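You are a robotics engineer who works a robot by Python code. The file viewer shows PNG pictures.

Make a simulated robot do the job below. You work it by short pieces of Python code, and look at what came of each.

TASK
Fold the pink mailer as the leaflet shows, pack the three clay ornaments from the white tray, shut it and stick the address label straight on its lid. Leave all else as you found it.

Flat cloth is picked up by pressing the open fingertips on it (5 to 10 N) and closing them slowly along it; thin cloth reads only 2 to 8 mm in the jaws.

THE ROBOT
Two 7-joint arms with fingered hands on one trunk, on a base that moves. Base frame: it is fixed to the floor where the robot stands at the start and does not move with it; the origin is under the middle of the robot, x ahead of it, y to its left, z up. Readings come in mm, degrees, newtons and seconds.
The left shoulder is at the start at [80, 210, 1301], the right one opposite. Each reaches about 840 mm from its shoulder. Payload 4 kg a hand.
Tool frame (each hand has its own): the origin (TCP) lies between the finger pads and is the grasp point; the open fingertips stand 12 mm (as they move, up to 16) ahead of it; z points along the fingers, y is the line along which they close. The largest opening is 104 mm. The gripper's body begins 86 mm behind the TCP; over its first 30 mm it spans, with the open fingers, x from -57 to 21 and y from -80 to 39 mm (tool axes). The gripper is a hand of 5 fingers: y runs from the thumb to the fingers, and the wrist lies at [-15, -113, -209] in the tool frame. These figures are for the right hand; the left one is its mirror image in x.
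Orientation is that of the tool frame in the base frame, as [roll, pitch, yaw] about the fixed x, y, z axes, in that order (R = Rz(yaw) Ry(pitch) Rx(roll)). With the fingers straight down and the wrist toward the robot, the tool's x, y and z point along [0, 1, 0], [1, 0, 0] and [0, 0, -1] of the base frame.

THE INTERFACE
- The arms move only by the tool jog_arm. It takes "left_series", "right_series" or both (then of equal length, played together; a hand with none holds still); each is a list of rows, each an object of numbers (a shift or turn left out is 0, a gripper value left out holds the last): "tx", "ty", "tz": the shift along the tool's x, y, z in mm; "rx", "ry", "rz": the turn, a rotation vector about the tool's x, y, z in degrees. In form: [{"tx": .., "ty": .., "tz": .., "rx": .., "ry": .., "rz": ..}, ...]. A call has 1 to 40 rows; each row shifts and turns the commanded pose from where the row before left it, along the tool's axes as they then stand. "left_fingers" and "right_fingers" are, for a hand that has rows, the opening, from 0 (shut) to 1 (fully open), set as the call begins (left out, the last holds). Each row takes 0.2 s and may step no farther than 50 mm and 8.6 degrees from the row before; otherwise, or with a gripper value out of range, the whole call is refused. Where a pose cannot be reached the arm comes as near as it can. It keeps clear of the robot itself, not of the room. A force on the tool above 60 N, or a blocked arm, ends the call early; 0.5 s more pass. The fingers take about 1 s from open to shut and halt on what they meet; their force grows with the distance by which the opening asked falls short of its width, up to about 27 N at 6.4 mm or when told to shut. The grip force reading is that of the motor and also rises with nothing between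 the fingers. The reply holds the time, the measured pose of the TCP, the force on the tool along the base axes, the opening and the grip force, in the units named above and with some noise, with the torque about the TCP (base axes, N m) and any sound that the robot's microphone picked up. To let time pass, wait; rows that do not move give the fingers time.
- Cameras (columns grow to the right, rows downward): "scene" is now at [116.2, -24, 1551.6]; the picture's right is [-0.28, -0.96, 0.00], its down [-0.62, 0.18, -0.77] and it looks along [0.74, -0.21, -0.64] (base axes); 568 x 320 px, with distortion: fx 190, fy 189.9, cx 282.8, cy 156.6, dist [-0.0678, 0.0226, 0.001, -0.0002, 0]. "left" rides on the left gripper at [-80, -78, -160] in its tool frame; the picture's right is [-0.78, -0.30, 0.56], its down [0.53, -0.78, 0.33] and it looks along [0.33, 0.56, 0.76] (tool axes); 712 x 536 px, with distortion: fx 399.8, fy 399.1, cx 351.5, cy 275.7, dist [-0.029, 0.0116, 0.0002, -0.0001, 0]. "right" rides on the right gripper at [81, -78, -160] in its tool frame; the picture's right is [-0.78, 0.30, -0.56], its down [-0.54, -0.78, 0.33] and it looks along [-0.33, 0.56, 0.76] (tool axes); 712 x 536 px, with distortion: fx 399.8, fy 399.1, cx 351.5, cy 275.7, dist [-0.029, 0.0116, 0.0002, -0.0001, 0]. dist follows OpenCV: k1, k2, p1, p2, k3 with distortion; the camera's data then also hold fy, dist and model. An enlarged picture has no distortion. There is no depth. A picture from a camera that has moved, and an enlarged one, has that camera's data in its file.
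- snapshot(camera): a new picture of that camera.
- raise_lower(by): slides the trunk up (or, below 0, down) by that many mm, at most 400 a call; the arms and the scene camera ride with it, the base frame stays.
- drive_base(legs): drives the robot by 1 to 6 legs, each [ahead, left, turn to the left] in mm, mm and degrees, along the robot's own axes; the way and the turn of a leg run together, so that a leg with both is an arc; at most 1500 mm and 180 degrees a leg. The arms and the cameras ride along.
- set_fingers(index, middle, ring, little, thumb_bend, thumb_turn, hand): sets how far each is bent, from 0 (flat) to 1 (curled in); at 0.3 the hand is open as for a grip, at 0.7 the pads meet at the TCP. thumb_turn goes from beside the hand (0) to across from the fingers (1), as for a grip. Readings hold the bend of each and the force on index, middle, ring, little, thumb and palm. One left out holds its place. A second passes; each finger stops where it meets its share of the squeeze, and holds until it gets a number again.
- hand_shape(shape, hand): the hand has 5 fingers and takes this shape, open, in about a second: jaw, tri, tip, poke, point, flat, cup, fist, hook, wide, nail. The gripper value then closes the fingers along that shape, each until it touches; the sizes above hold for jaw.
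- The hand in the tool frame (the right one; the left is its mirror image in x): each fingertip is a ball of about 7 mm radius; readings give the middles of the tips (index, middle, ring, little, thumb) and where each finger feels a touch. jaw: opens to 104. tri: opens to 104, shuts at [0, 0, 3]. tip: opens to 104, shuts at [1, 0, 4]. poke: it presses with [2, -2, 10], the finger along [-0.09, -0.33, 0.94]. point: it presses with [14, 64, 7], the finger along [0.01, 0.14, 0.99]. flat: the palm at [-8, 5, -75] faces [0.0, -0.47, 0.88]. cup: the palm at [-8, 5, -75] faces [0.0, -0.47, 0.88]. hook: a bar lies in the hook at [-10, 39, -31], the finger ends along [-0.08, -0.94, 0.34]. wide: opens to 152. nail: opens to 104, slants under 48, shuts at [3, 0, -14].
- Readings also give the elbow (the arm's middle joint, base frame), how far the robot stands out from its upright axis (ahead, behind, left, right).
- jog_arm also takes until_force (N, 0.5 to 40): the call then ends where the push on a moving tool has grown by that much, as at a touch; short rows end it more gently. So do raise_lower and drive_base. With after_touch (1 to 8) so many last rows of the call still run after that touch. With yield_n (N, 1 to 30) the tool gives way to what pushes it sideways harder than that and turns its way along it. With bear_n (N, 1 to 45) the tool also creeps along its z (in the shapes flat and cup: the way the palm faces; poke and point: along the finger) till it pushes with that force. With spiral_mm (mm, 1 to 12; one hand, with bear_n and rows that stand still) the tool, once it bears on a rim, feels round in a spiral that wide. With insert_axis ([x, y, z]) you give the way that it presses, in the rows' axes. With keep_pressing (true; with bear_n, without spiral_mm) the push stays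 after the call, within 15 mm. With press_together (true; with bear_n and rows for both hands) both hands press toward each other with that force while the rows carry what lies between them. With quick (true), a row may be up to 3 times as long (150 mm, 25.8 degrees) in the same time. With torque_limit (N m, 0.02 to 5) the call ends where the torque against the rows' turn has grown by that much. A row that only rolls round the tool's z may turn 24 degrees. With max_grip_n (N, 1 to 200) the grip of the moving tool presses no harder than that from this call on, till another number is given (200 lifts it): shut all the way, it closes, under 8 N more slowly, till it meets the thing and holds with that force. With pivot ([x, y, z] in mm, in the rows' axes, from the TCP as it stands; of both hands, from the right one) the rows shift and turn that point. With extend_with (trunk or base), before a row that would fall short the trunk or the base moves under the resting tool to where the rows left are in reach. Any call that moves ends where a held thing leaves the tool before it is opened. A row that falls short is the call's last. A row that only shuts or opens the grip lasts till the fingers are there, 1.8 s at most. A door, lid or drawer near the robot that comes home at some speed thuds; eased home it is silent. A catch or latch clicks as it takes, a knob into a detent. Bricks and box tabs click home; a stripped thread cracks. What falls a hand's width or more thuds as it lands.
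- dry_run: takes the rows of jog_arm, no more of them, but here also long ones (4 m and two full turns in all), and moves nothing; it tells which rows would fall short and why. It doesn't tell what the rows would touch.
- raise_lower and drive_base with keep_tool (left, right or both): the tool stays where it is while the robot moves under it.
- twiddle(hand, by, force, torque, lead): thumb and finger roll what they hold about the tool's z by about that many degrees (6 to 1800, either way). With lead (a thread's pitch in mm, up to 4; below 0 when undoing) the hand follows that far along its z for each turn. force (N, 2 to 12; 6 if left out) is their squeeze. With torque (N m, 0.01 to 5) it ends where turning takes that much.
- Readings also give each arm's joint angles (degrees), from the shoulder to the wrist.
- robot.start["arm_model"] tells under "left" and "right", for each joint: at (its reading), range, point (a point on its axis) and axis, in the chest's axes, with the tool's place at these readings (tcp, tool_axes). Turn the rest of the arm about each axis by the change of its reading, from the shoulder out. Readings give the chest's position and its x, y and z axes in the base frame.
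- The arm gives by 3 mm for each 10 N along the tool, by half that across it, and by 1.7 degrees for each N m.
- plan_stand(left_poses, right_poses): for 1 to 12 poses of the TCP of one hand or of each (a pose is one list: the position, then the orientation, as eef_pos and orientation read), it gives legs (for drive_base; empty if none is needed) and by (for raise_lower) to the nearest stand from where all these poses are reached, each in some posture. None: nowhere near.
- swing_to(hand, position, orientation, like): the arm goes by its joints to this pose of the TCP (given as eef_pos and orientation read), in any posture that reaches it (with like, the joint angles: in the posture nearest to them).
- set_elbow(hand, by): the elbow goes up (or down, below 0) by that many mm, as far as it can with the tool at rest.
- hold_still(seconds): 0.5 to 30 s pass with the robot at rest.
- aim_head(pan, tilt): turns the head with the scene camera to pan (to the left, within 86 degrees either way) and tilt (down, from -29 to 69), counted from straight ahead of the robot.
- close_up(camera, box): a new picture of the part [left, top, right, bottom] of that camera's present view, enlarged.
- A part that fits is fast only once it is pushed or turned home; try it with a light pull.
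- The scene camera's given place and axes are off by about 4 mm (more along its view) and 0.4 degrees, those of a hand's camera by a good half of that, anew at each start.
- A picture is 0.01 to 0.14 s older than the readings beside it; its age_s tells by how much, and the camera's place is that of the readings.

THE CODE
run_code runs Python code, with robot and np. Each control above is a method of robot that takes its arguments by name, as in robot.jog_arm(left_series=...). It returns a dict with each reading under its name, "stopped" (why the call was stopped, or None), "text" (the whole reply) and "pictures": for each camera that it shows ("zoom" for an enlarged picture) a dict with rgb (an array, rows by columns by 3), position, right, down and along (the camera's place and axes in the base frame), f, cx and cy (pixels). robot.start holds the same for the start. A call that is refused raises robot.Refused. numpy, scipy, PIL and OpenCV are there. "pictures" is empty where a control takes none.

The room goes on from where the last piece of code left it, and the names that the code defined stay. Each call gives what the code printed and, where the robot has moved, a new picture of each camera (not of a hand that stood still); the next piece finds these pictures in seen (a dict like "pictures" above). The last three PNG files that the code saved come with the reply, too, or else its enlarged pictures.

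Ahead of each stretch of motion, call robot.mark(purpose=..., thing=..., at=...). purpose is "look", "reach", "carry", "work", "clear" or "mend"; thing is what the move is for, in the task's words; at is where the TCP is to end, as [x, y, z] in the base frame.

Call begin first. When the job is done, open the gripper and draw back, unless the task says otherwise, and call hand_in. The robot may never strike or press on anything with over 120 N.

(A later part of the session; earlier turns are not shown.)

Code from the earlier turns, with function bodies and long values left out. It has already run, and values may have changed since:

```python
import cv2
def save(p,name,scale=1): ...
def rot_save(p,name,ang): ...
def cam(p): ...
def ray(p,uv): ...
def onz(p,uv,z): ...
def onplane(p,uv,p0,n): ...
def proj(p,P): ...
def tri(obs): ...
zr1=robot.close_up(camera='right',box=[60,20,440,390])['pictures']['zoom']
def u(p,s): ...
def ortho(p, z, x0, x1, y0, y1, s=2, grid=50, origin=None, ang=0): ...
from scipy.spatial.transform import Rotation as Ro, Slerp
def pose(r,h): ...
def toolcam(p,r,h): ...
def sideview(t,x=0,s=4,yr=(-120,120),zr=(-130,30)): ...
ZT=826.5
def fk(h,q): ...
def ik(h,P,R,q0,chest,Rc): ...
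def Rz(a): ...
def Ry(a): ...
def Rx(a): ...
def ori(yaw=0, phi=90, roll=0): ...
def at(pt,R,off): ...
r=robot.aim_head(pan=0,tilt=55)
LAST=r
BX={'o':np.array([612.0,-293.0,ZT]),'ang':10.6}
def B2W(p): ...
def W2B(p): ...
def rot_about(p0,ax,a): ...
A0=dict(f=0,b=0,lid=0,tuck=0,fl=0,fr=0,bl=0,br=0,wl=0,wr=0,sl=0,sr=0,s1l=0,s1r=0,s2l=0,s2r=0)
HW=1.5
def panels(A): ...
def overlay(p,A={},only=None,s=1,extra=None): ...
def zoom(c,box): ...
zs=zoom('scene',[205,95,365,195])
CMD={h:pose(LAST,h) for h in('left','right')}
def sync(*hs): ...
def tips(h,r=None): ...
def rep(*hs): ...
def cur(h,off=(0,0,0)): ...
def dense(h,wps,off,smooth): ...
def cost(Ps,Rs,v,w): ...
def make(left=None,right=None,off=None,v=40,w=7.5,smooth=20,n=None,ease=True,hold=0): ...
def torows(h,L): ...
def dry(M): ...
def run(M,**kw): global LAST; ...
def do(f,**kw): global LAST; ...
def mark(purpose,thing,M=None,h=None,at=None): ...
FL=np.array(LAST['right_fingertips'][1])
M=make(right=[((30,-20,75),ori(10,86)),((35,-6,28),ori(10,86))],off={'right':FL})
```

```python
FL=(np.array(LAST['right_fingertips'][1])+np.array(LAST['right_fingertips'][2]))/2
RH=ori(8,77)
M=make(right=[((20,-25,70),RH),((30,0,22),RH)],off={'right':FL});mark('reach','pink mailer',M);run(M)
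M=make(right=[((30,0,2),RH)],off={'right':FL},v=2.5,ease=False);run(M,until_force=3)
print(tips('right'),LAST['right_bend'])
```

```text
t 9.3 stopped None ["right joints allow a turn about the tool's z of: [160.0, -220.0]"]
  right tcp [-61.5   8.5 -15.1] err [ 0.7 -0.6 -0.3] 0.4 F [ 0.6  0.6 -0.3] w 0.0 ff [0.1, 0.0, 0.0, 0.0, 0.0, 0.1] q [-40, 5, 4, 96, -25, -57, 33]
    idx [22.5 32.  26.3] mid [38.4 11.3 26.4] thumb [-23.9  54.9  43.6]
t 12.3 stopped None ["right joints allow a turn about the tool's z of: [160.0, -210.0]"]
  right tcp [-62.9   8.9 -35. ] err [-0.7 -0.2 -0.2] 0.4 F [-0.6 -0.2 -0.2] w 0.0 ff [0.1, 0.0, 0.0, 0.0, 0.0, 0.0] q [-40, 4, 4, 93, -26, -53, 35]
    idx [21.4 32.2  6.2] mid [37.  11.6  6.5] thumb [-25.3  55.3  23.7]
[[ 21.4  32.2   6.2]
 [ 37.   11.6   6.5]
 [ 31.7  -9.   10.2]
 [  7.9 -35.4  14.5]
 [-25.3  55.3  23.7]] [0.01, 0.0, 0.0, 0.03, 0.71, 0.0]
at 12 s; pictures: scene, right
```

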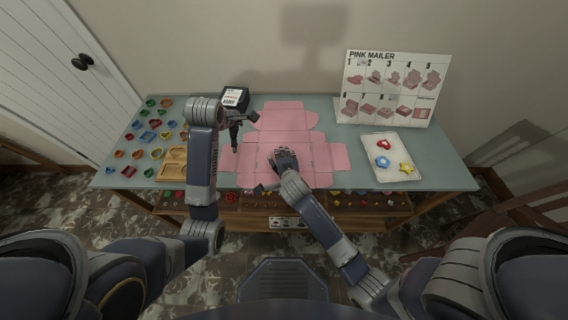

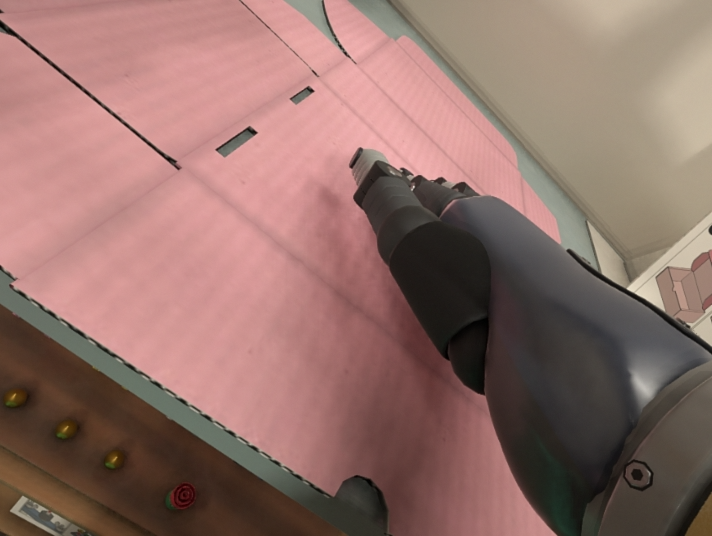

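```python
FL=(np.array(LAST['right_fingertips'][0])+np.array(LAST['right_fingertips'][1]))/2
p,R=cur('right',FL);print(p,LAST['right_fingertips'])
M=make(right=[(p+[0,0,-9],R)],off={'right':FL},v=1.5,ease=False);run(M,until_force=4)
print(tips('right'),LAST['right_bend'])
```

```text
[29.8 21.7  6.8] [[11.0, 93.7, -20.9], [-11.6, 106.0, -18.5], [-31.3, 98.8, -24.0], [-53.9, 73.1, -34.2], [40.6, 55.8, -47.4]]
t 14.2 stopped None ["right joints allow a turn about the tool's z of: [160.0, -210.0]"]
  right tcp [-61.8  10.3 -42.3] err [0.4 1.2 1.5] 0.2 F [-2.3  0.2  2.9] w 0.0 ff [0.0, 1.9, 0.3, 0.0, 0.0, 0.0] q [-40, 4, 4, 91, -28, -51, 36]
    idx [25.1 34.7  6.3] mid [39.3 14.6  2.6] thumb [-24.3  56.5  16.6]
[[ 25.1  34.7   6.3]
 [ 39.3  14.6   2.6]
 [ 32.5  -8.    3.4]
 [  8.6 -34.2   7.5]
 [-24.3  56.5  16.6]] [0.0, 0.0, 0.0, 0.02, 0.71, 0.0]
at 14 s; pictures: scene, right
```

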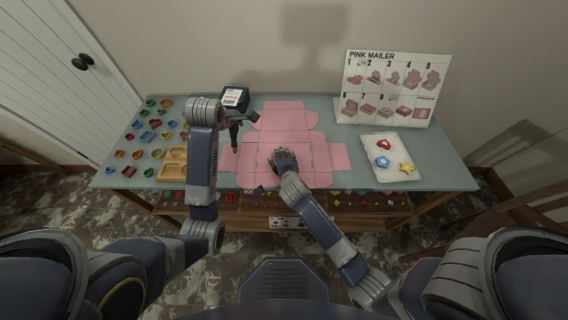

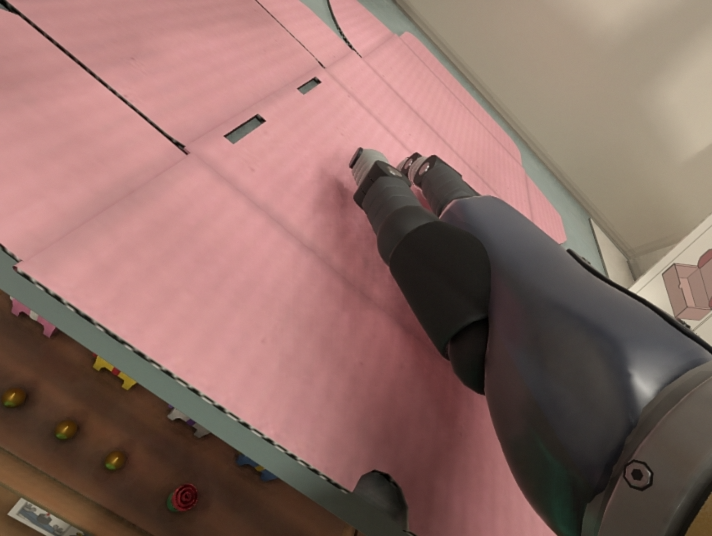

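```python
print(LAST['right_fingertips']); print(LAST['text'][-900:])
zr3=zoom('right',[0,40,400,340]); save(zr3,'a.png',2)
zl3=zoom('left',[340,170,712,536]); save(zl3,'b.png',2)
```

```text
[[12.0, 98.2, -27.0], [-9.9, 108.3, -20.9], [-31.3, 98.8, -24.0], [-53.9, 73.1, -34.2], [40.6, 55.8, -47.4]]
n: [166.9, -0.1, 108.7]
right_wrist_force: [-2.3, -0.2, 2.9]
right_ft_torque: [0.08, -0.22, -0.03]
right_width: 0.0
right_finger_force: 0.1
right_shape: flat
right_bend: [0.0, 0.0, 0.0, 0.02, 0.71, 0.0]
right_finger forces: [0.0, 1.9, 0.3, 0.0, 0.0, 0.0]
right_fingertips: [[12.0, 98.2, -27.0], [-9.9, 108.3, -20.9], [-31.3, 98.8, -24.0], [-53.9, 73.1, -34.2], [40.6, 55.8, -47.4]]
right_touch: [-, [-9.9, 107.4, -16.3], [-32.0, 97.5, -18.3], -, -]
right_joint angles: [-40.2, 3.8, 4.0, 91.2, -27.5, -51.4, 36.4]
right_elbow: [199.5, -578.6, 918.0]
right joints allow a turn about the tool's z of: [160.0, -210.0]
trunk travel left (down, up): [-591.0, 249.0]
robot x, y, heading: [85.2, -387.8, 10.3]
stands out: [611.0, 270.0, 279.0, 301.0]
chest position: [86.9, -387.9, 1216.7]
chest axes: [[0.9835, 0.1807, -0.0017], [-0.1807, 0.9835, -0.0003], [0.0017, 0.0006, 1.0]]
head pan, tilt: [0.0, 55.0]
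at 14 s; pictures: a.png, b.png
```

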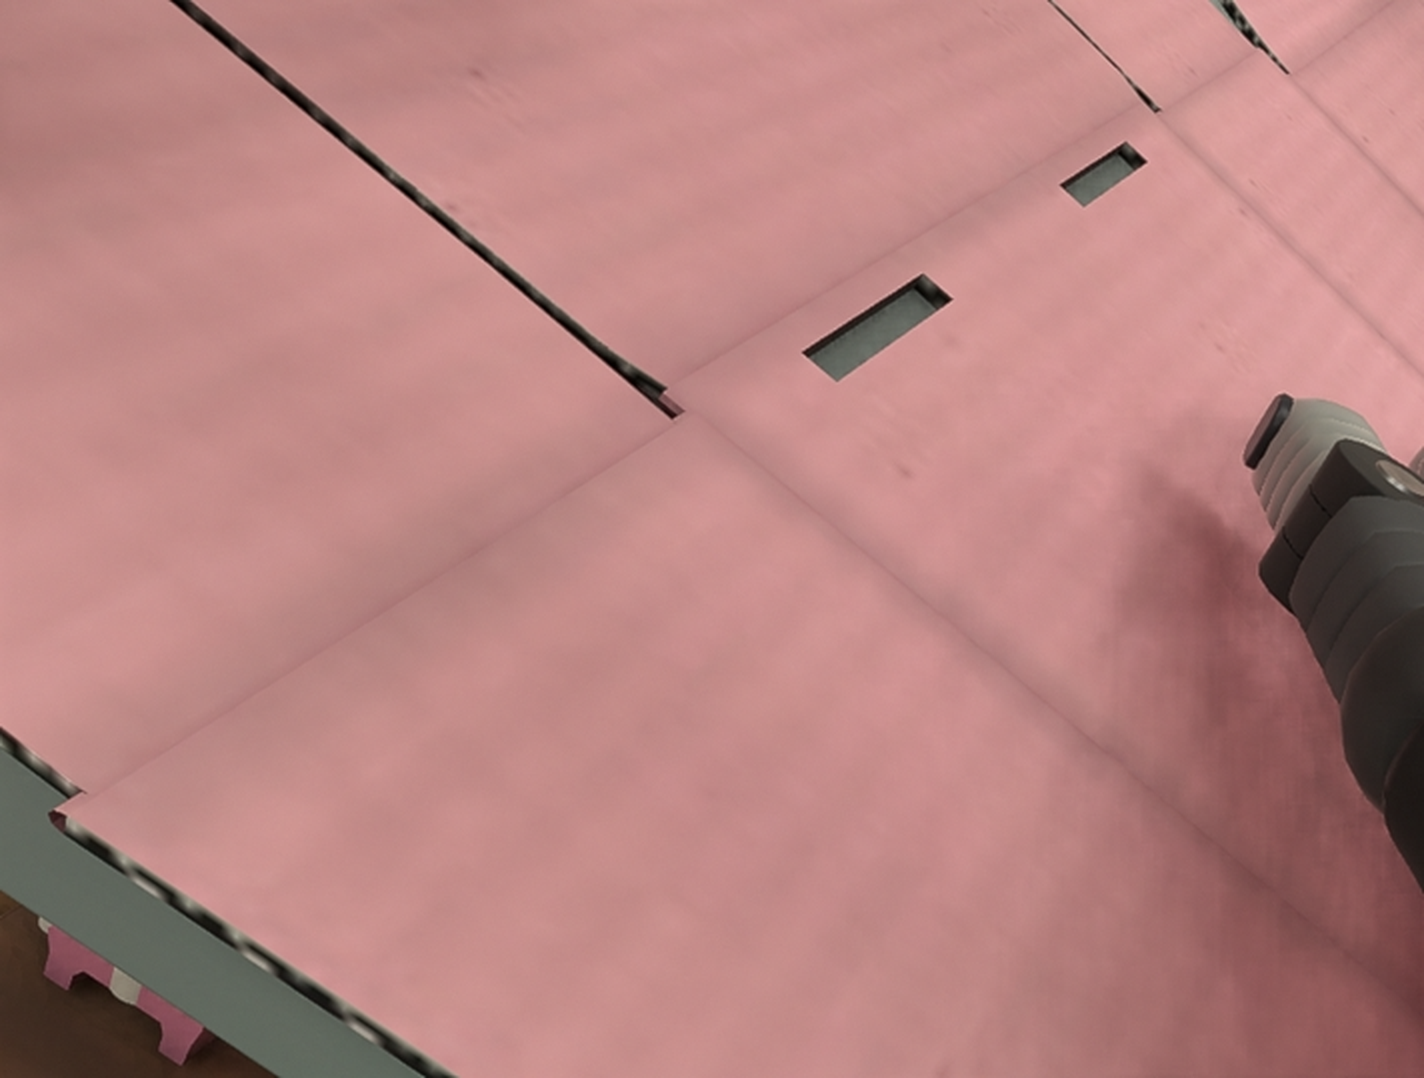

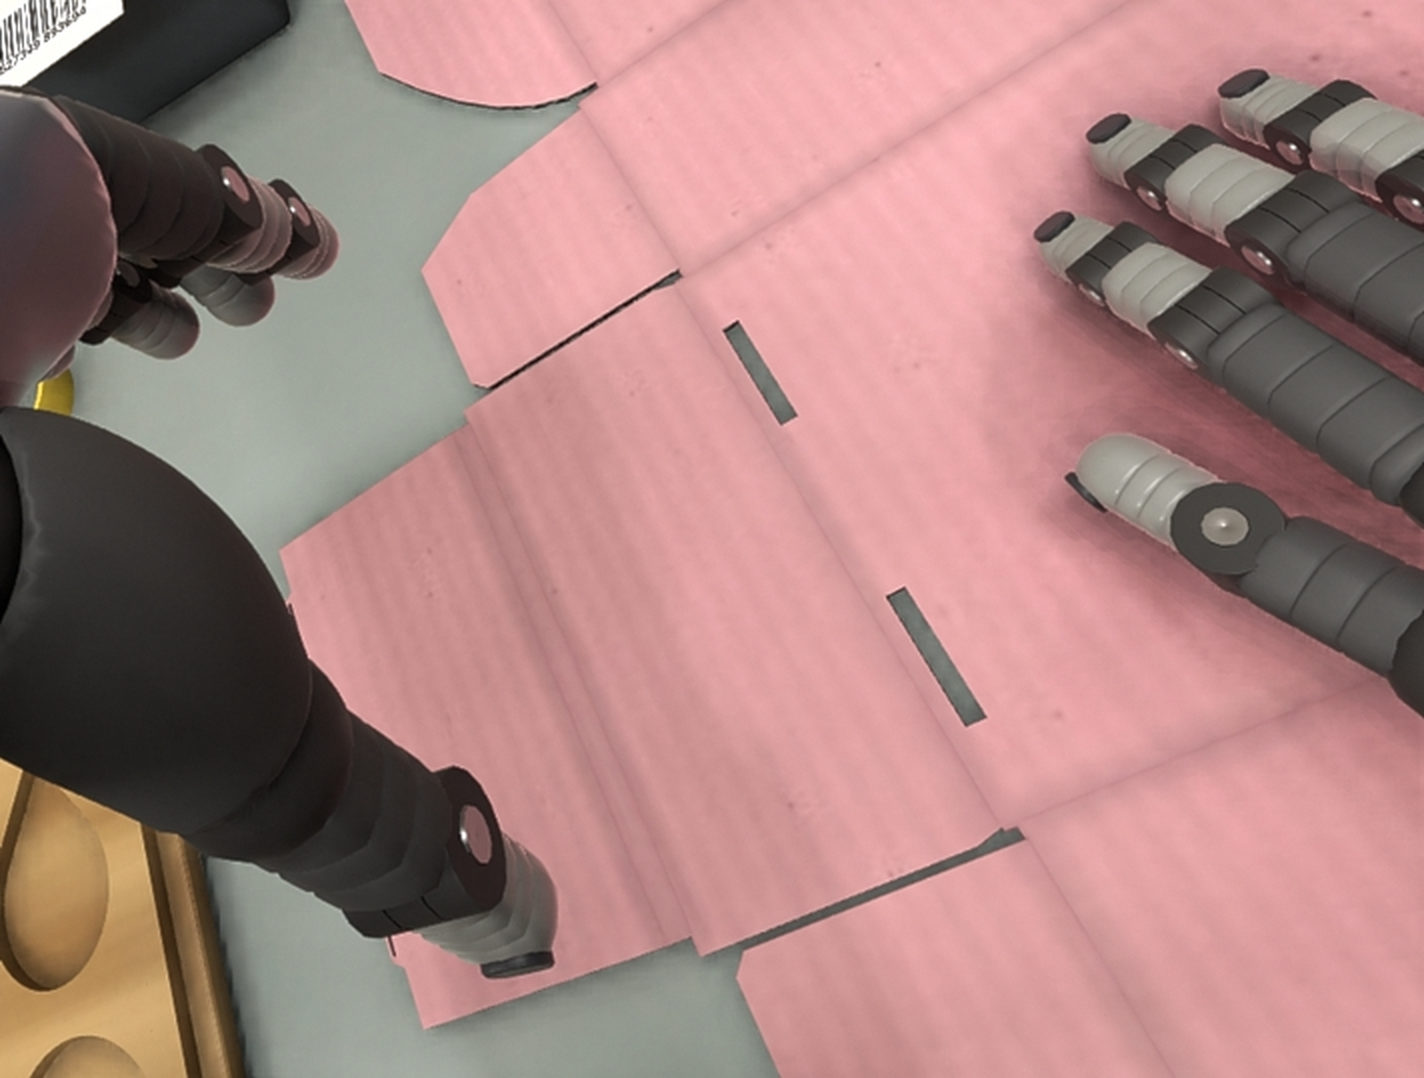

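```python
for n,a,b,c in [('slotF in near',(837,380),(986,717),(667,623)),('slotF out near',(802,352),(966,726),(652,620)),('slotF in far',(953,299),(905,587),(686,562)),('slotB in far',(1147,161),(738,320),(735,424))]:
    print(n,[ (W2B(t[0]),t[1]) for t in (tri([(zr3,u(a,2)),(zl3,u(b,2))]),tri([(zr3,u(a,2)),(zr1,u(c,2))]))],W2B(onz(zr3,u(a,2),824.5)),W2B(onz(zl3,u(b,2),824.5)),W2B(onz(zr1,u(c,2),824.5)))
print('thumb nail tip/back, ball',W2B(onz(zl3,u((1067,474),2),843)),W2B(onz(zl3,u((1103,510),2),843)),W2B(onz(zl3,u((1112,472),2),843)),proj(zl3,B2W(tips('right')))*2)
for pt in [(0,905),(140,990),(275,1078),(0,757),(50,800),(420,1070)]: print(W2B(onz(zr3,u(pt,2),823)))
```

```text
slotF in near [(array([-50.7, 103.6,  -1.5]), [0.2, 0.2]), (array([-48.5, 103.9,  -2.6]), [0.6, 0.6])] [-50. 104.  -2.] [-50.6 103.4  -2. ] [-48.4 103.5  -2. ]
slotF out near [(array([-50.7, 108.1,  -1.7]), [0.3, 0.3]), (array([-49.5, 108.9,  -2.7]), [0.1, 0.1])] [-50.3 108.5  -2. ] [-50.6 107.8  -2. ] [-50.  109.1  -2. ]
slotF in far [(array([-21. , 103.6,  -1.7]), [0.3, 0.3]), (array([-18.2, 104.4,  -3.3]), [0.1, 0.1])] [-20.6 104.1  -2. ] [-20.9 103.3  -2. ] [-19.  104.6  -2. ]
slotB in far [(array([ 55. , 103.8,  -2.2]), [0.7, 0.7]), (array([ 57.4, 104.8,  -3.2]), [0.0, 0.0])] [ 54.5 104.4  -2. ] [ 55.  103.1  -2. ] [ 56.4 105.   -2. ]
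thumb nail tip/back, ball [-19.   64.   16.5] [-28.   62.8  16.5] [-22.4  57.3  16.5] [[1070.9  246.2]
 [1119.5  154.8]
 [1247.3  113.7]
 [1483.1  107.1]
 [1122.1  477.8]]
[-143.7  107.3   -3.5]
[-143.5   98.6   -3.5]
[-143.5   89.5   -3.5]
[-136.3  114.7   -3.5]
[-136.8  110.9   -3.5]
[-138.    83.7   -3.5]
at 14 s; pictures: none, as the robot has not moved
```

```python
BX['o']=B2W([2,0,0]);BX['o'][2]=823.;O0=BX['o'].copy()
_pan=panels
def panels(A): return {k:v*1.01 for k,v in _pan(A).items()}
robot.mark(purpose='reach',thing='pink mailer lid',at=B2W([85,165,45]).round().tolist())
do('set_fingers',hand='left',index=0.05,middle=0.05,ring=0.05,little=0.05,thumb_bend=0.7)
print(LAST['left_fingertips'],LAST['left_bend'])
TS=np.array([0,-8,3.])
p,R=cur('right',FL)
M=make(right=[(p+[-5,0,-1.2],R),(p+[-94,0,-1.2],R)],left=[((40,175,110),ori(-30,65)),((78,172,40),ori(-55,47))],off={'right':FL,'left':TS},v=12,w=7,smooth=20,n=13);dry(M)
mark('work','pink mailer',M,'right');run(M)
```

```text
[[-10.0, 82.8, -10.8], [10.9, 100.1, -12.8], [32.6, 93.5, -18.7], [50.2, 68.0, -27.3], [-5.6, -11.5, 4.0]] [0.12, 0.05, 0.05, 0.13, 0.86, 1.0]
DRY {'left': 13, 'right': 13} every row is in reach
left fingertips at the last pose, as now bent (base frame): [[693.0, -158.0, 936.0], [715.0, -151.0, 950.0], [723.0, -130.0, 949.0], [719.0, -100.0, 938.0], [653.0, -114.0, 861.0]]
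right fingertips at the last pose, as now bent (base frame): [[537.0, -276.0, 827.0], [554.0, -294.0, 826.0], [553.0, -317.0, 827.0], [535.0, -346.0, 830.0], [486.0, -263.0, 839.0]]
t 19.5 stopped None ["left joints allow a turn about the tool's z of: [90.0, -250.0]", "right joints allow a turn about the tool's z of: [180.0, -160.0]"]
  left tcp [ 79.7 170.2  48.5] err [-0.5  1.3  0.8] 0.4 F [-1.  -0.2  0. ] w 100.1 ff [0.0, 0.0, 0.0, 0.1, 0.0, 0.0] q [16, 32, 8, 54, 77, -76, -92]
    idx [101.8 120.5 123.9] mid [125.5 123.9 126.3] thumb [ 70.6 177.4  29.8]
  right tcp [-156.2    9.8  -40.8] err [2.1 0.7 0.7] 0.6 F [1.6 0.2 4.4] w 96.2 ff [0.1, 4.6, 0.1, 0.0, 0.1, 0.0] q [-46, -10, -4, 103, -38, -57, 52]
    idx [-71.4  32.5   5.8] mid [-55.7  13.9   3.6] thumb [-119.2   56.    18.4]
at 19 s; pictures: scene, right, left
```

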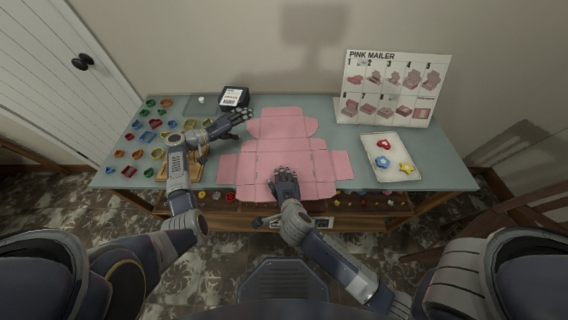

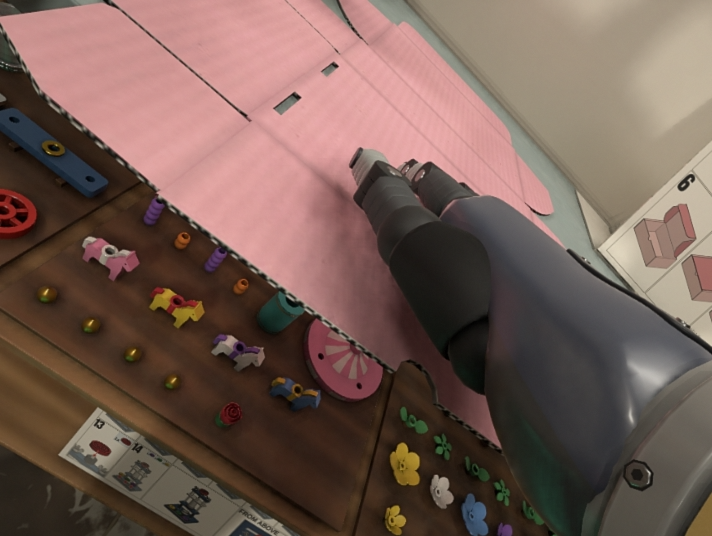

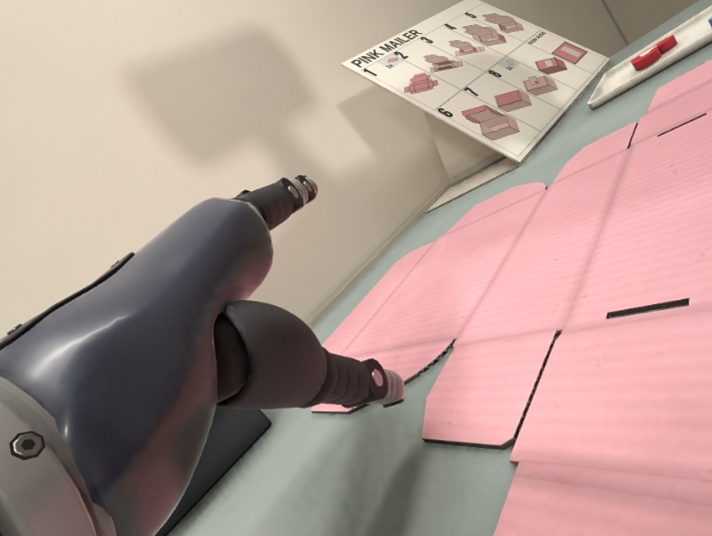

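```python
print(LAST['left_fingertips'],LAST['left_bend'])
for c,uv in [('right',(250,121)),('right',(283,114)),('right',(301,97)),('right',(339,67)),('right',(158,192)),('left',(607,313)),('left',(689,299)),('left',(454,340)),('left',(424,438)),('left',(311,411))]: print(c,uv,W2B(onz(seen[c],uv,824.5)))
zs=zoom('scene',[205,100,365,205]);save(ortho(zs,824.5,-250,280,-290,290,1.8,grid=20,origin=BX['o'],ang=BX['ang']),'a.png')
zl=zoom('left',[300,310,480,450]);save(zl,'b.png',1.5)
```

```text
[[-10.4, 90.6, -18.6], [10.9, 100.1, -12.8], [32.6, 93.5, -18.7], [52.3, 75.4, -33.8], [-3.3, -20.9, 6.1]] [0.04, 0.05, 0.05, 0.02, 0.32, 1.0]
right (250, 121) [-125.2  107.9    1.5]
right (283, 114) [-101.1  102.3    1.5]
right (301, 97) [-74.1 104.    1.5]
right (339, 67) [ -0.5 106.    1.5]
right (158, 192) [-189.8  105.2    1.5]
left (607, 313) [  1.  108.    1.5]
left (689, 299) [-28.6 107.4   1.5]
left (454, 340) [ 89.  110.8   1.5]
left (424, 438) [ 66.1 181.2   1.5]
left (311, 411) [194.9 170.8   1.5]
at 19 s; pictures: a.png, b.png
```

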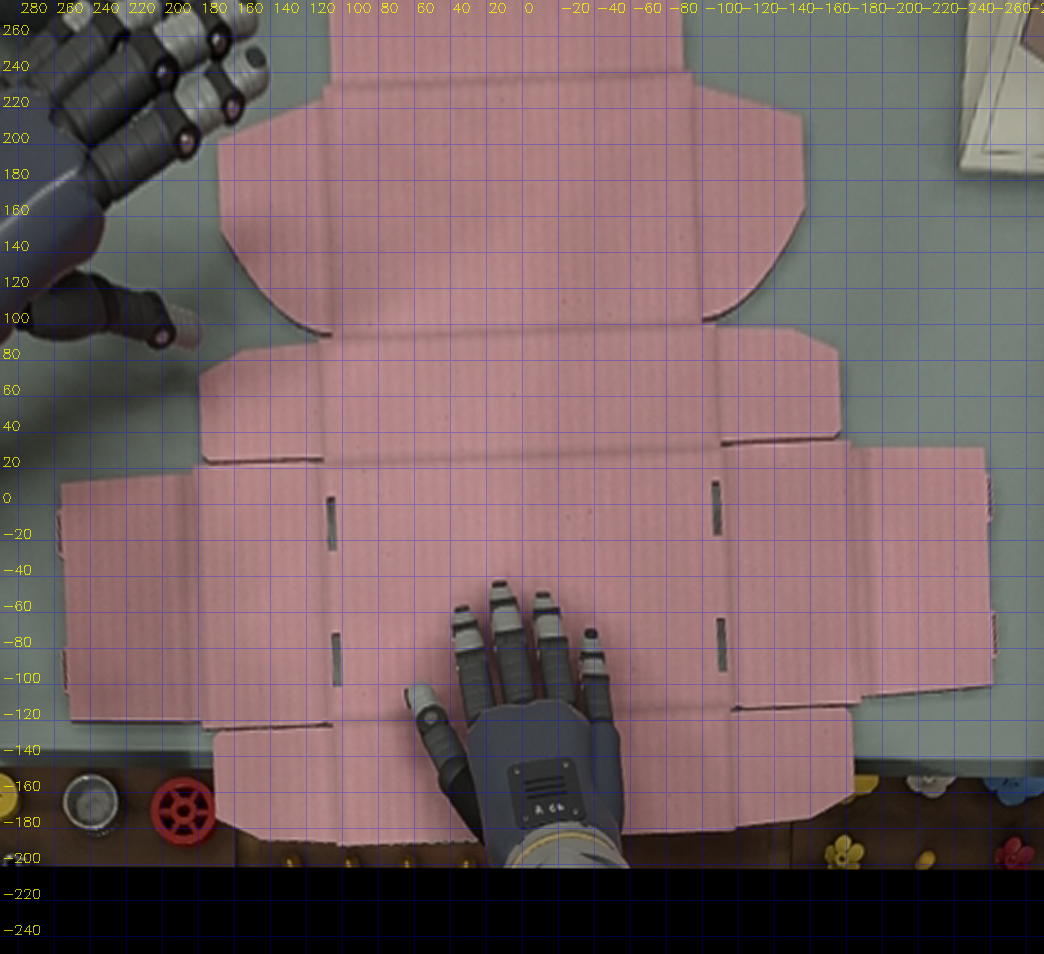

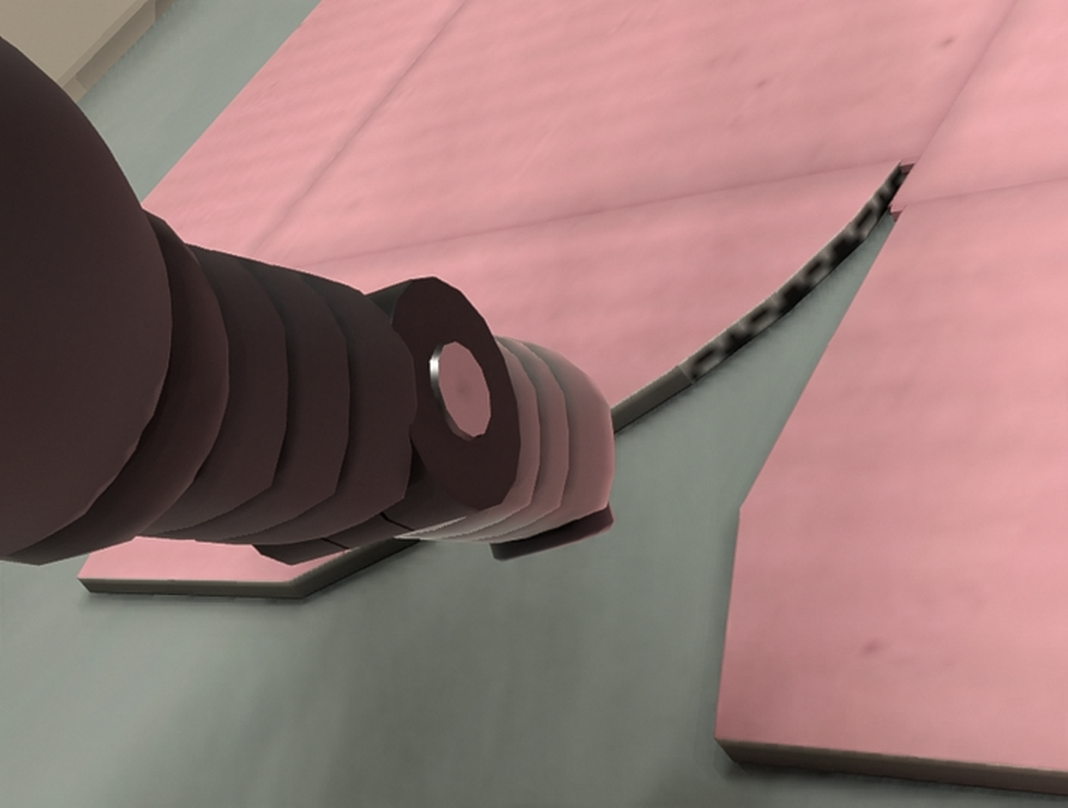

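```python
tl=toolcam(zl,LAST,'left');print('IP',onplane(tl,u((462,388),1.5),[-12,0,0],[1,0,0]),'nail tip',onplane(tl,u((608,520),1.5),[-6,0,0],[1,0,0]))
def reframe(du,dv,da):
    BX['o']=B2W([du,dv,0]);BX['ang']+=da
reframe(-49,1,2.3)
TS=np.array(LAST['left_fingertips'][4])
p,R=cur('right',FL);print(p,cur('left',TS)[0])
hd=np.array([np.cos(np.radians(-58)),np.sin(np.radians(-58)),0]);E=np.array([188,153.5,0])
RW=ori(-58,44)
M=make(right=[(p+[0,0,-2.2],R)],left=[(E-hd*13+[0,0,16],RW)],off={'right':FL,'left':TS},v=20);dry(M)
mark('reach','pink mailer lid',M,'left');run(M)
M=make(left=[(E-hd*13+[0,0,3],RW)],off={'left':TS},v=1.6,ease=False);run(M,until_force=2.5)
print(LAST['left_touch'] if 'left_touch' in LAST else None)
zl=zoom('left',[320,330,480,450]);save(zl,'b.png',1.2)
```

```text
IP [-12.  -23.3 -17. ] nail tip [ -6.  -27.5  13.2]
[-16.4  21.4   0.1] [127.  170.1  28.9]
DRY {'left': 4, 'right': 4} every row is in reach
left fingertips at the last pose, as now bent (base frame): [[743.0, -149.0, 938.0], [765.0, -141.0, 940.0], [773.0, -120.0, 940.0], [771.0, -90.0, 937.0], [705.0, -103.0, 840.0]]
right fingertips at the last pose, as now bent (base frame): [[537.0, -277.0, 825.0], [555.0, -293.0, 822.0], [553.0, -317.0, 824.0], [536.0, -346.0, 829.0], [486.0, -263.0, 837.0]]
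t 20.8 stopped None ["left joints allow a turn about the tool's z of: [10.0, -210.0]", "right joints allow a turn about the tool's z of: [180.0, -160.0]"]
  left tcp [189.6 158.4  35.7] err [0.3 0.7 0.4] 0.2 F [-0.5 -0.1  0.8] w 100.1 ff [0.0, 0.0, 0.0, 0.0, 0.1, 0.0] q [15, 46, 10, 27, 80, -74, -106]
    idx [207.3 111.  113.8] mid [231.1 113.2 116.6] thumb [181.3 165.2  16.4]
  right tcp [-106.6   12.4  -40.5] err [ 2.2 -0.1  3.2] 1.1 F [1.8 0.4 5.8] w 96.2 ff [0.4, 5.1, 0.4, 0.1, 0.0, 0.0] q [-46, -10, -4, 103, -39, -57, 53]
    idx [-21.4  31.6   6.9] mid [-7.2 10.9  5.8] thumb [-68.2  56.9  19.1]
t 23.2 stopped stopped in row 9 (left hand): the force on the tool changed by as much as was asked; the commanded pose now lies on the row's line, as far along as the tool got ["left joints allow a turn about the tool's z of: [10.0, -200.0]", "stopped in row 9 (left hand): the force on the tool changed by as much as was asked; the commanded pose now lies on the row's line, as far along as the tool got"]
  left tcp [189.3 158.2  28.2] err [0. 0. 0.] 0.0 F [-0.7 -0.5  2.7] w 103.1 ff [0.0, 0.0, 0.0, 0.0, 3.4, 0.0] q [15, 48, 10, 23, 81, -73, -109]
    idx [207.  111.1 106.5] mid [230.8 113.4 109.3] thumb [182.4 166.1   7.5]
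[None, None, None, None, [-5.0, -29.9, 14.2]]
at 23 s; pictures: scene, left, b.png
```

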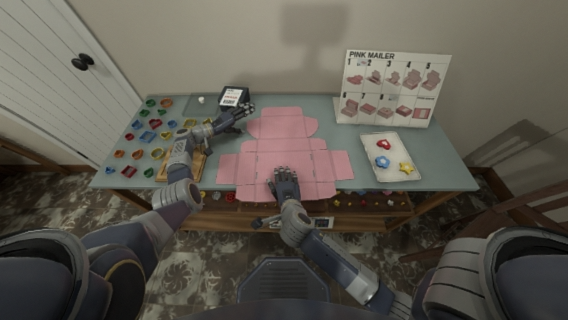

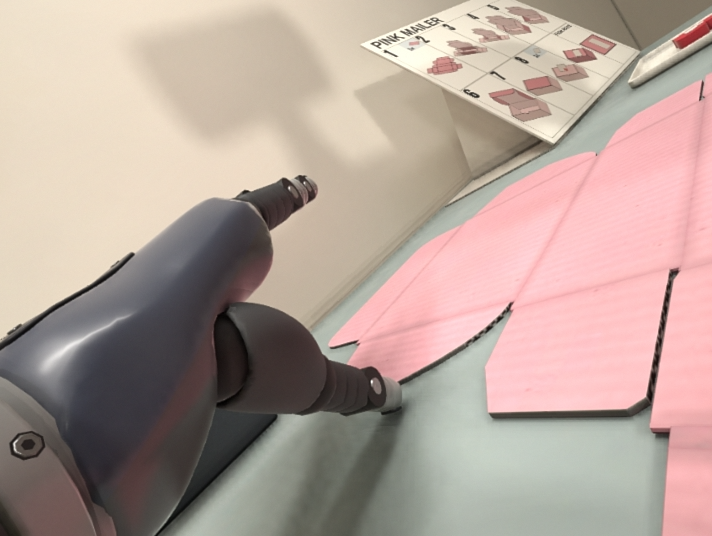

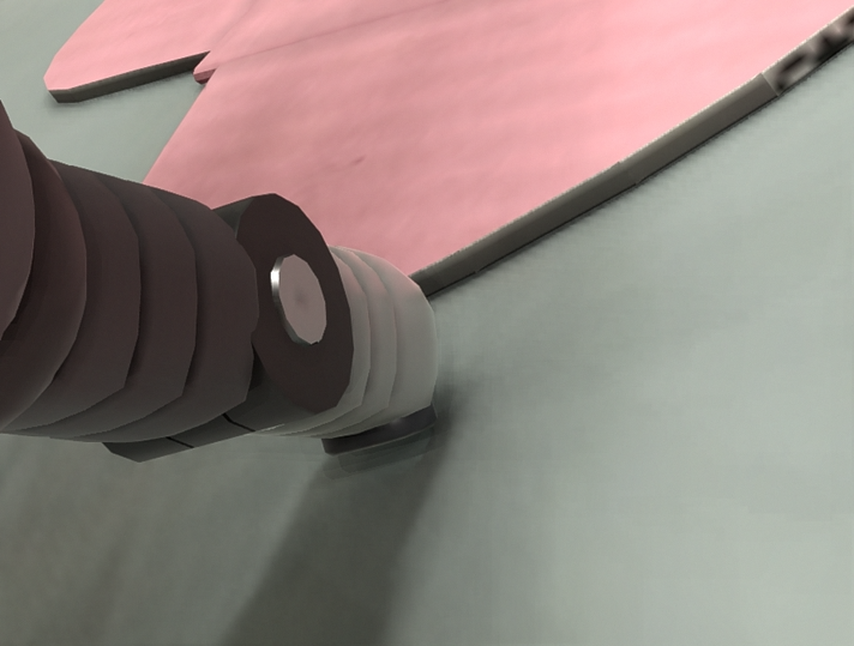

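```python
p,R=cur('left',TS);pr,Rr=cur('right',FL)
M=make(left=[(p+hd*26,R)],right=[(pr+[0,0,-2.5],Rr)],off={'left':TS,'right':FL},v=3,ease=False)
mark('work','pink mailer lid',M,'left');run(M,until_force=8)
print(LAST['left_touch'])
zl=zoom('left',[320,330,480,450]);save(zl,'b.png',1.2)
```

```text
t 25.5 stopped None ["left joints allow a turn about the tool's z of: [0.0, -190.0]", "right joints allow a turn about the tool's z of: [180.0, -160.0]"]
  left tcp [203.6 139.8  30.2] err [0.5 3.6 2. ] 0.3 F [-2.8  3.   5.9] w 105.5 ff [0.0, 0.1, 0.0, 0.1, 7.1, 0.0] q [13, 51, 11, 18, 81, -71, -111]
    idx [221.5  92.3 108.2] mid [245.2  94.6 111. ] thumb [195.2 150.5   6.9]
  right tcp [-105.9   12.1  -41.1] err [ 2.9 -0.4  5.1] 1.7 F [ 1.  -0.3  3.3] w 96.2 ff [0.1, 3.4, 0.0, 0.0, 0.0, 0.0] q [-46, -10, -4, 102, -40, -56, 54]
    idx [-21.3  31.4   7.1] mid [-8.8 10.7  5.4] thumb [-68.3  56.7  18.8]
[None, None, None, None, [-3.3, -32.2, 12.4]]
at 26 s; pictures: scene, right, left, b.png
```

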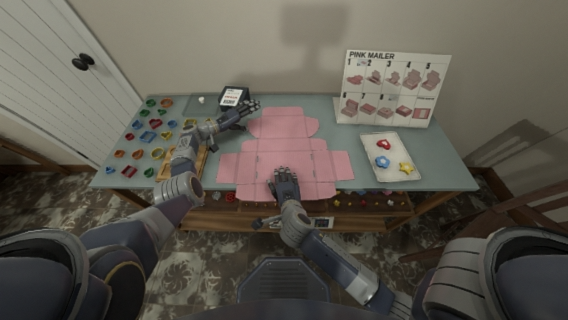

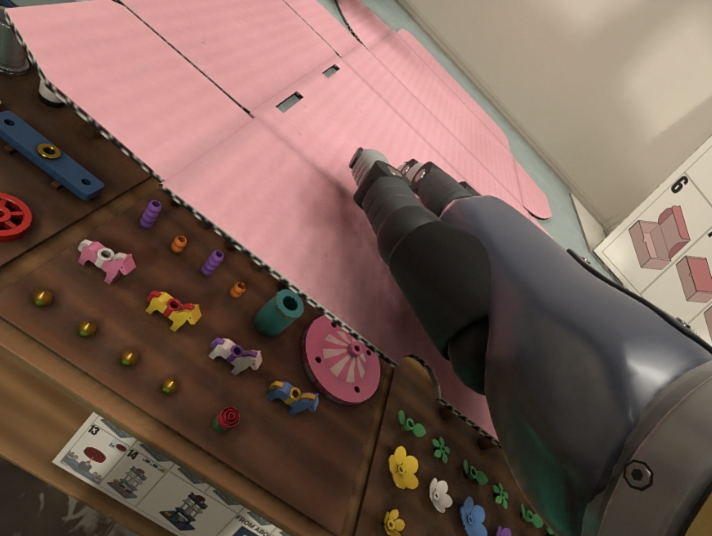

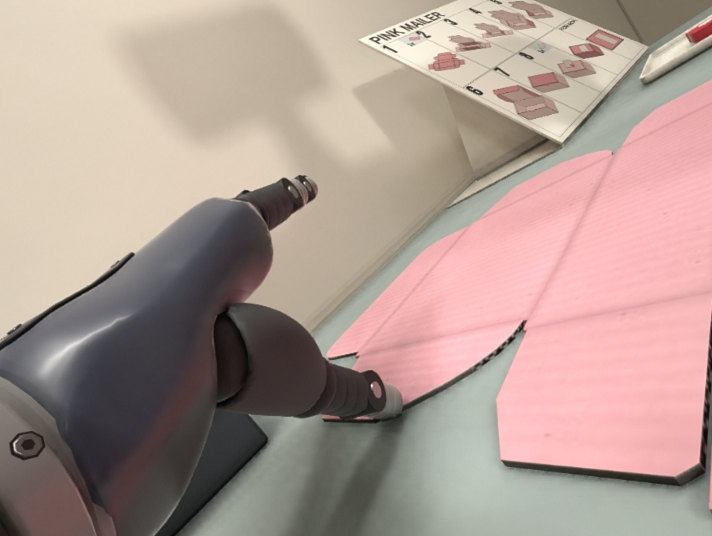

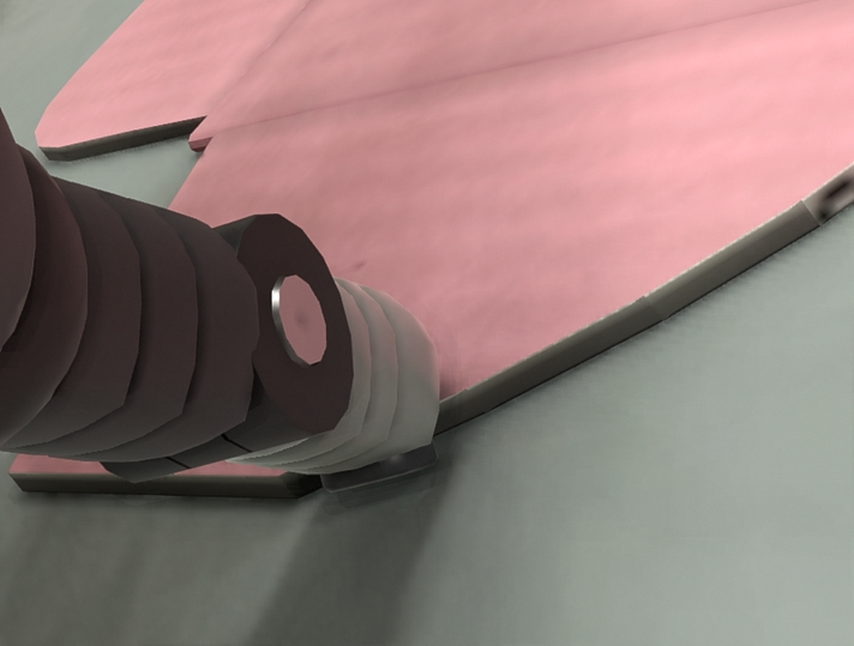

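```python
print(LAST['left_fingertips'][4],LAST['right_touch'])
zl=zoom('left',[365,385,425,430]);save(zl,'a.png',1.2)
zs=zoom('scene',[225,105,285,150]);save(zs,'b.png',1.6)
for c,uv in [('right',(254,117)),('right',(161,184)),('left',(526,320)),('left',(502,460))]: print(c,uv,W2B(onz(seen[c],uv,824.5)))
tl=toolcam(zl,LAST,'left');P,R=pose(LAST,'left');print(W2B(P+R@np.array(LAST['left_touch'][4])))
```

```text
[-1.3, -26.2, 6.5] [None, [-10.6, 105.0, -15.9], None, None, None]
right (254, 117) [-67.2 109.8   1.5]
right (161, 184) [-134.6  110.6    1.5]
left (526, 320) [143.5 100.1   1.5]
left (502, 460) [125.8 173.3   1.5]
[193.5 149.4  -1.5]
at 26 s; pictures: a.png, b.png
```

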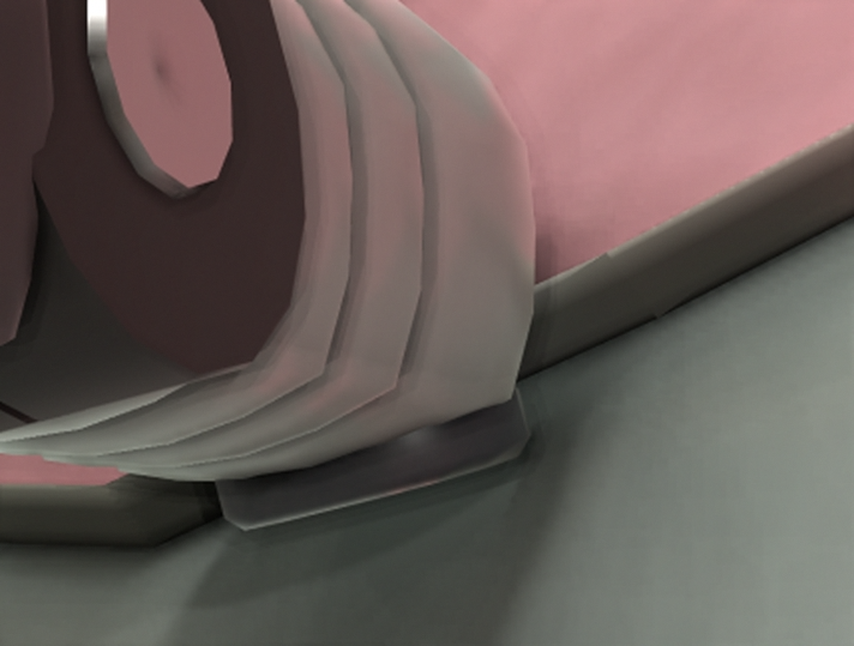

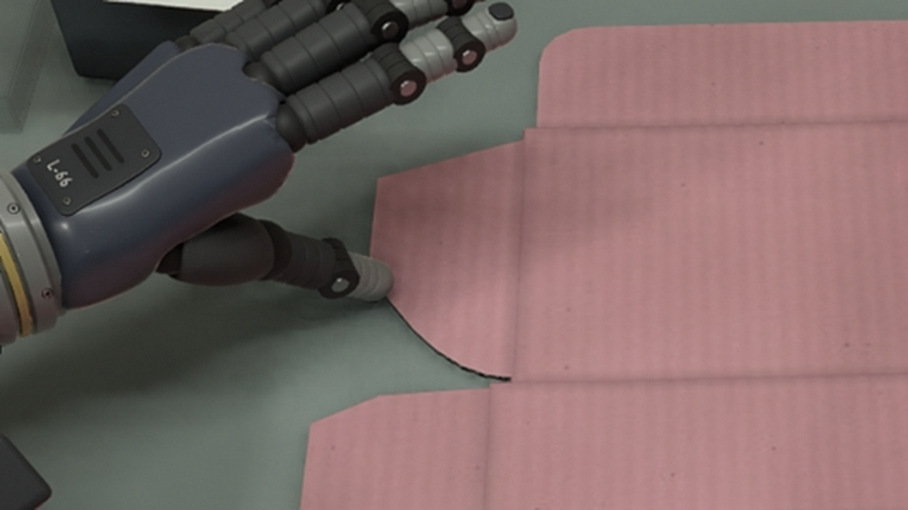

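```python
def press(h,F,n=8):
    global LAST
    LAST=robot.jog_arm(**{h+'_series':[{}]*n},bear_n=F,keep_pressing=True);sync(h);rep(h)
mark('work','pink mailer',at=CMD['right'][0]);press('right',14)
p,R=cur('left',TS)
M=make(left=[(p+[0,0,18],R)],off={'left':TS},v=4,ease=False)
mark('work','pink mailer lid',M,'left');run(M);rep('right')
zl=zoom('left',[320,330,480,450]);save(zl,'b.png',1.2)
```

```text
t 27.6 stopped None ["right joints allow a turn about the tool's z of: [180.0, -170.0]"]
  right tcp [-107.4   12.8  -45.9] err [0. 0. 0.] 0.0 F [ 3.2 -0.4 15.1] w 0.0 ff [2.5, 7.8, 4.5, 0.0, 0.1, 0.0] q [-46, -11, -5, 101, -44, -53, 58]
    idx [-24.3  33.6   6.8] mid [-10.1  10.6   5.5] thumb [-72.1  57.   15.8]
t 29.1 stopped None ["left joints allow a turn about the tool's z of: [10.0, -200.0]"]
  left tcp [201.9 136.1  44.3] err [-1.2 -0.1 -1.9] 0.4 F [-0.3 -0.   0.1] w 111.7 ff [0.0, 0.1, 0.0, 0.1, 0.0, 0.0] q [12, 49, 10, 24, 80, -71, -106]
    idx [219.8  88.5 122.3] mid [243.6  90.7 124.9] thumb [193.2 150.6  16.6]
t 29.1 stopped None ["left joints allow a turn about the tool's z of: [10.0, -200.0]"]
  right tcp [-107.2   12.9  -45.9] err [0.2 0.1 0. ] 0.4 F [ 2.4 -0.3 13.9] w 96.0 ff [2.7, 11.1, 0.4, 0.1, 0.1, 0.0] q [-46, -11, -5, 101, -44, -53, 58]
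    idx [-24.2  33.9   6. ] mid [-9.6 10.2  4.9] thumb [-71.4  56.9  15.7]
at 29 s; pictures: scene, right, left, b.png
```

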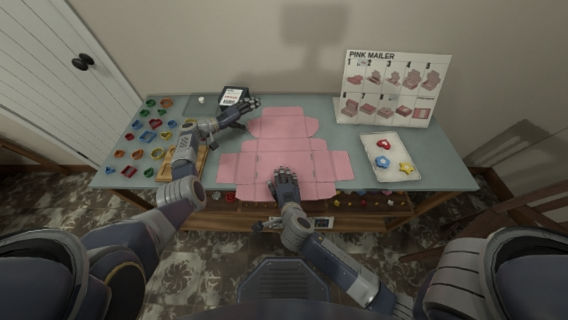

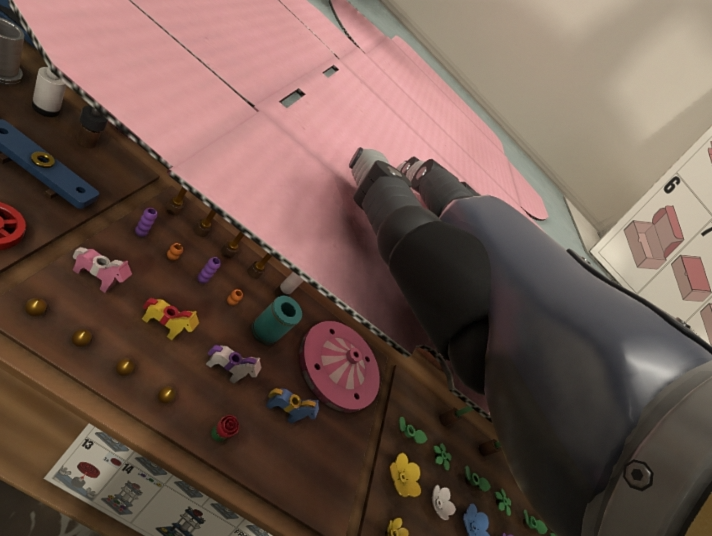

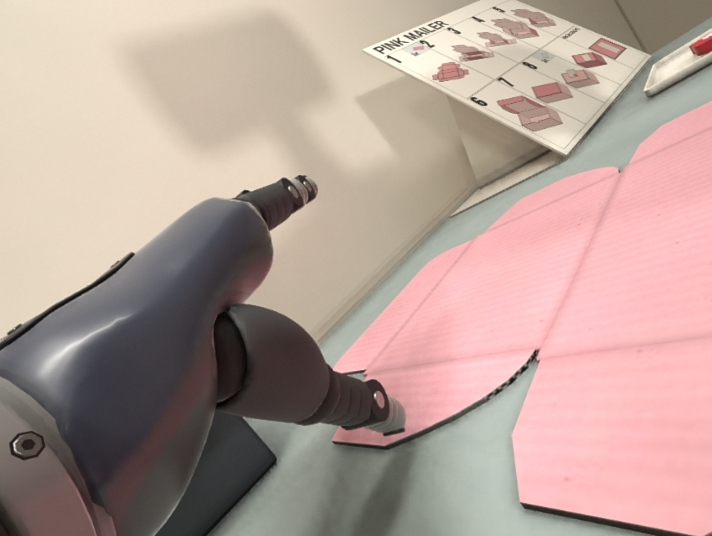

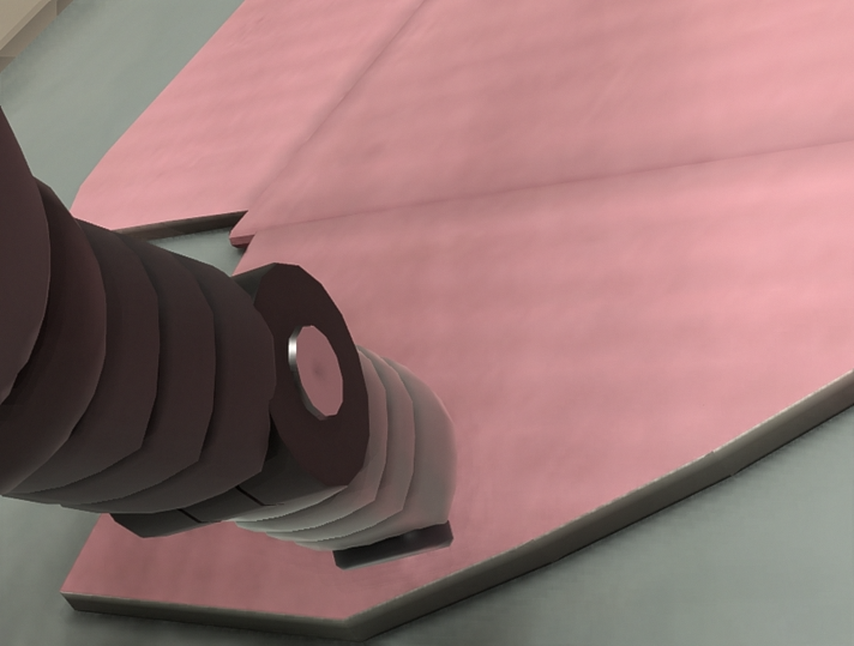

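```python
print(LAST['left_fingertips'][4],LAST['left_bend'])
for c,uv in [('right',(258,108)),('right',(172,167)),('left',(539,348)),('left',(520,502))]: print(c,uv,W2B(onz(seen[c],uv,824.5)))
TS=np.array(LAST['left_fingertips'][4])
pr,Rr=cur('right',FL);p,R=cur('left',TS)
M=make(left=[((170,180,22),R),((132,192,20),R)],right=[(pr+[-50,0,0],Rr)],off={'left':TS,'right':FL},v=9,n=9)
mark('mend','pink mailer',M,'right');run(M)
zs=zoom('scene',[205,100,365,215]);save(ortho(zs,824.5,-220,310,-290,290,1.8,grid=20,origin=BX['o'],ang=BX['ang']),'a.png')
```

```text
[0.4, -31.7, 7.2] [0.04, 0.05, 0.05, 0.02, 0.32, 1.0]
right (258, 108) [-69.4 109.5   1.5]
right (172, 167) [-135.2  109.6    1.5]
left (539, 348) [144.5  98.1   1.5]
left (520, 502) [126.9 172.4   1.5]
t 31.4 stopped None ["left joints allow a turn about the tool's z of: [50.0, -250.0]", "right joints allow a turn about the tool's z of: [80.0, -150.0]"]
  left tcp [140.2 179.3  43.9] err [-0.5  1.7 -4. ] 0.1 F [-1.  -0.2  0.6] w 111.7 ff [0.0, 0.1, 0.1, 0.0, 0.0, 0.0] q [17, 35, 10, 46, 79, -79, -98]
    idx [158.1 132.2 122.1] mid [181.8 134.4 124.9] thumb [131.5 193.7  16.1]
  right tcp [-154.8   12.8  -44.4] err [ 2.6 -0.   1.5] 0.6 F [ 4.7  0.  12.5] w 96.0 ff [1.1, 11.3, 0.3, 0.1, 0.0, 0.0] q [-48, -17, -11, 106, -50, -58, 65]
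    idx [-71.1  33.8   5.4] mid [-58.8  11.4   4.4] thumb [-118.8   57.1   16.8]
at 31 s; pictures: scene, right, left, a.png
```

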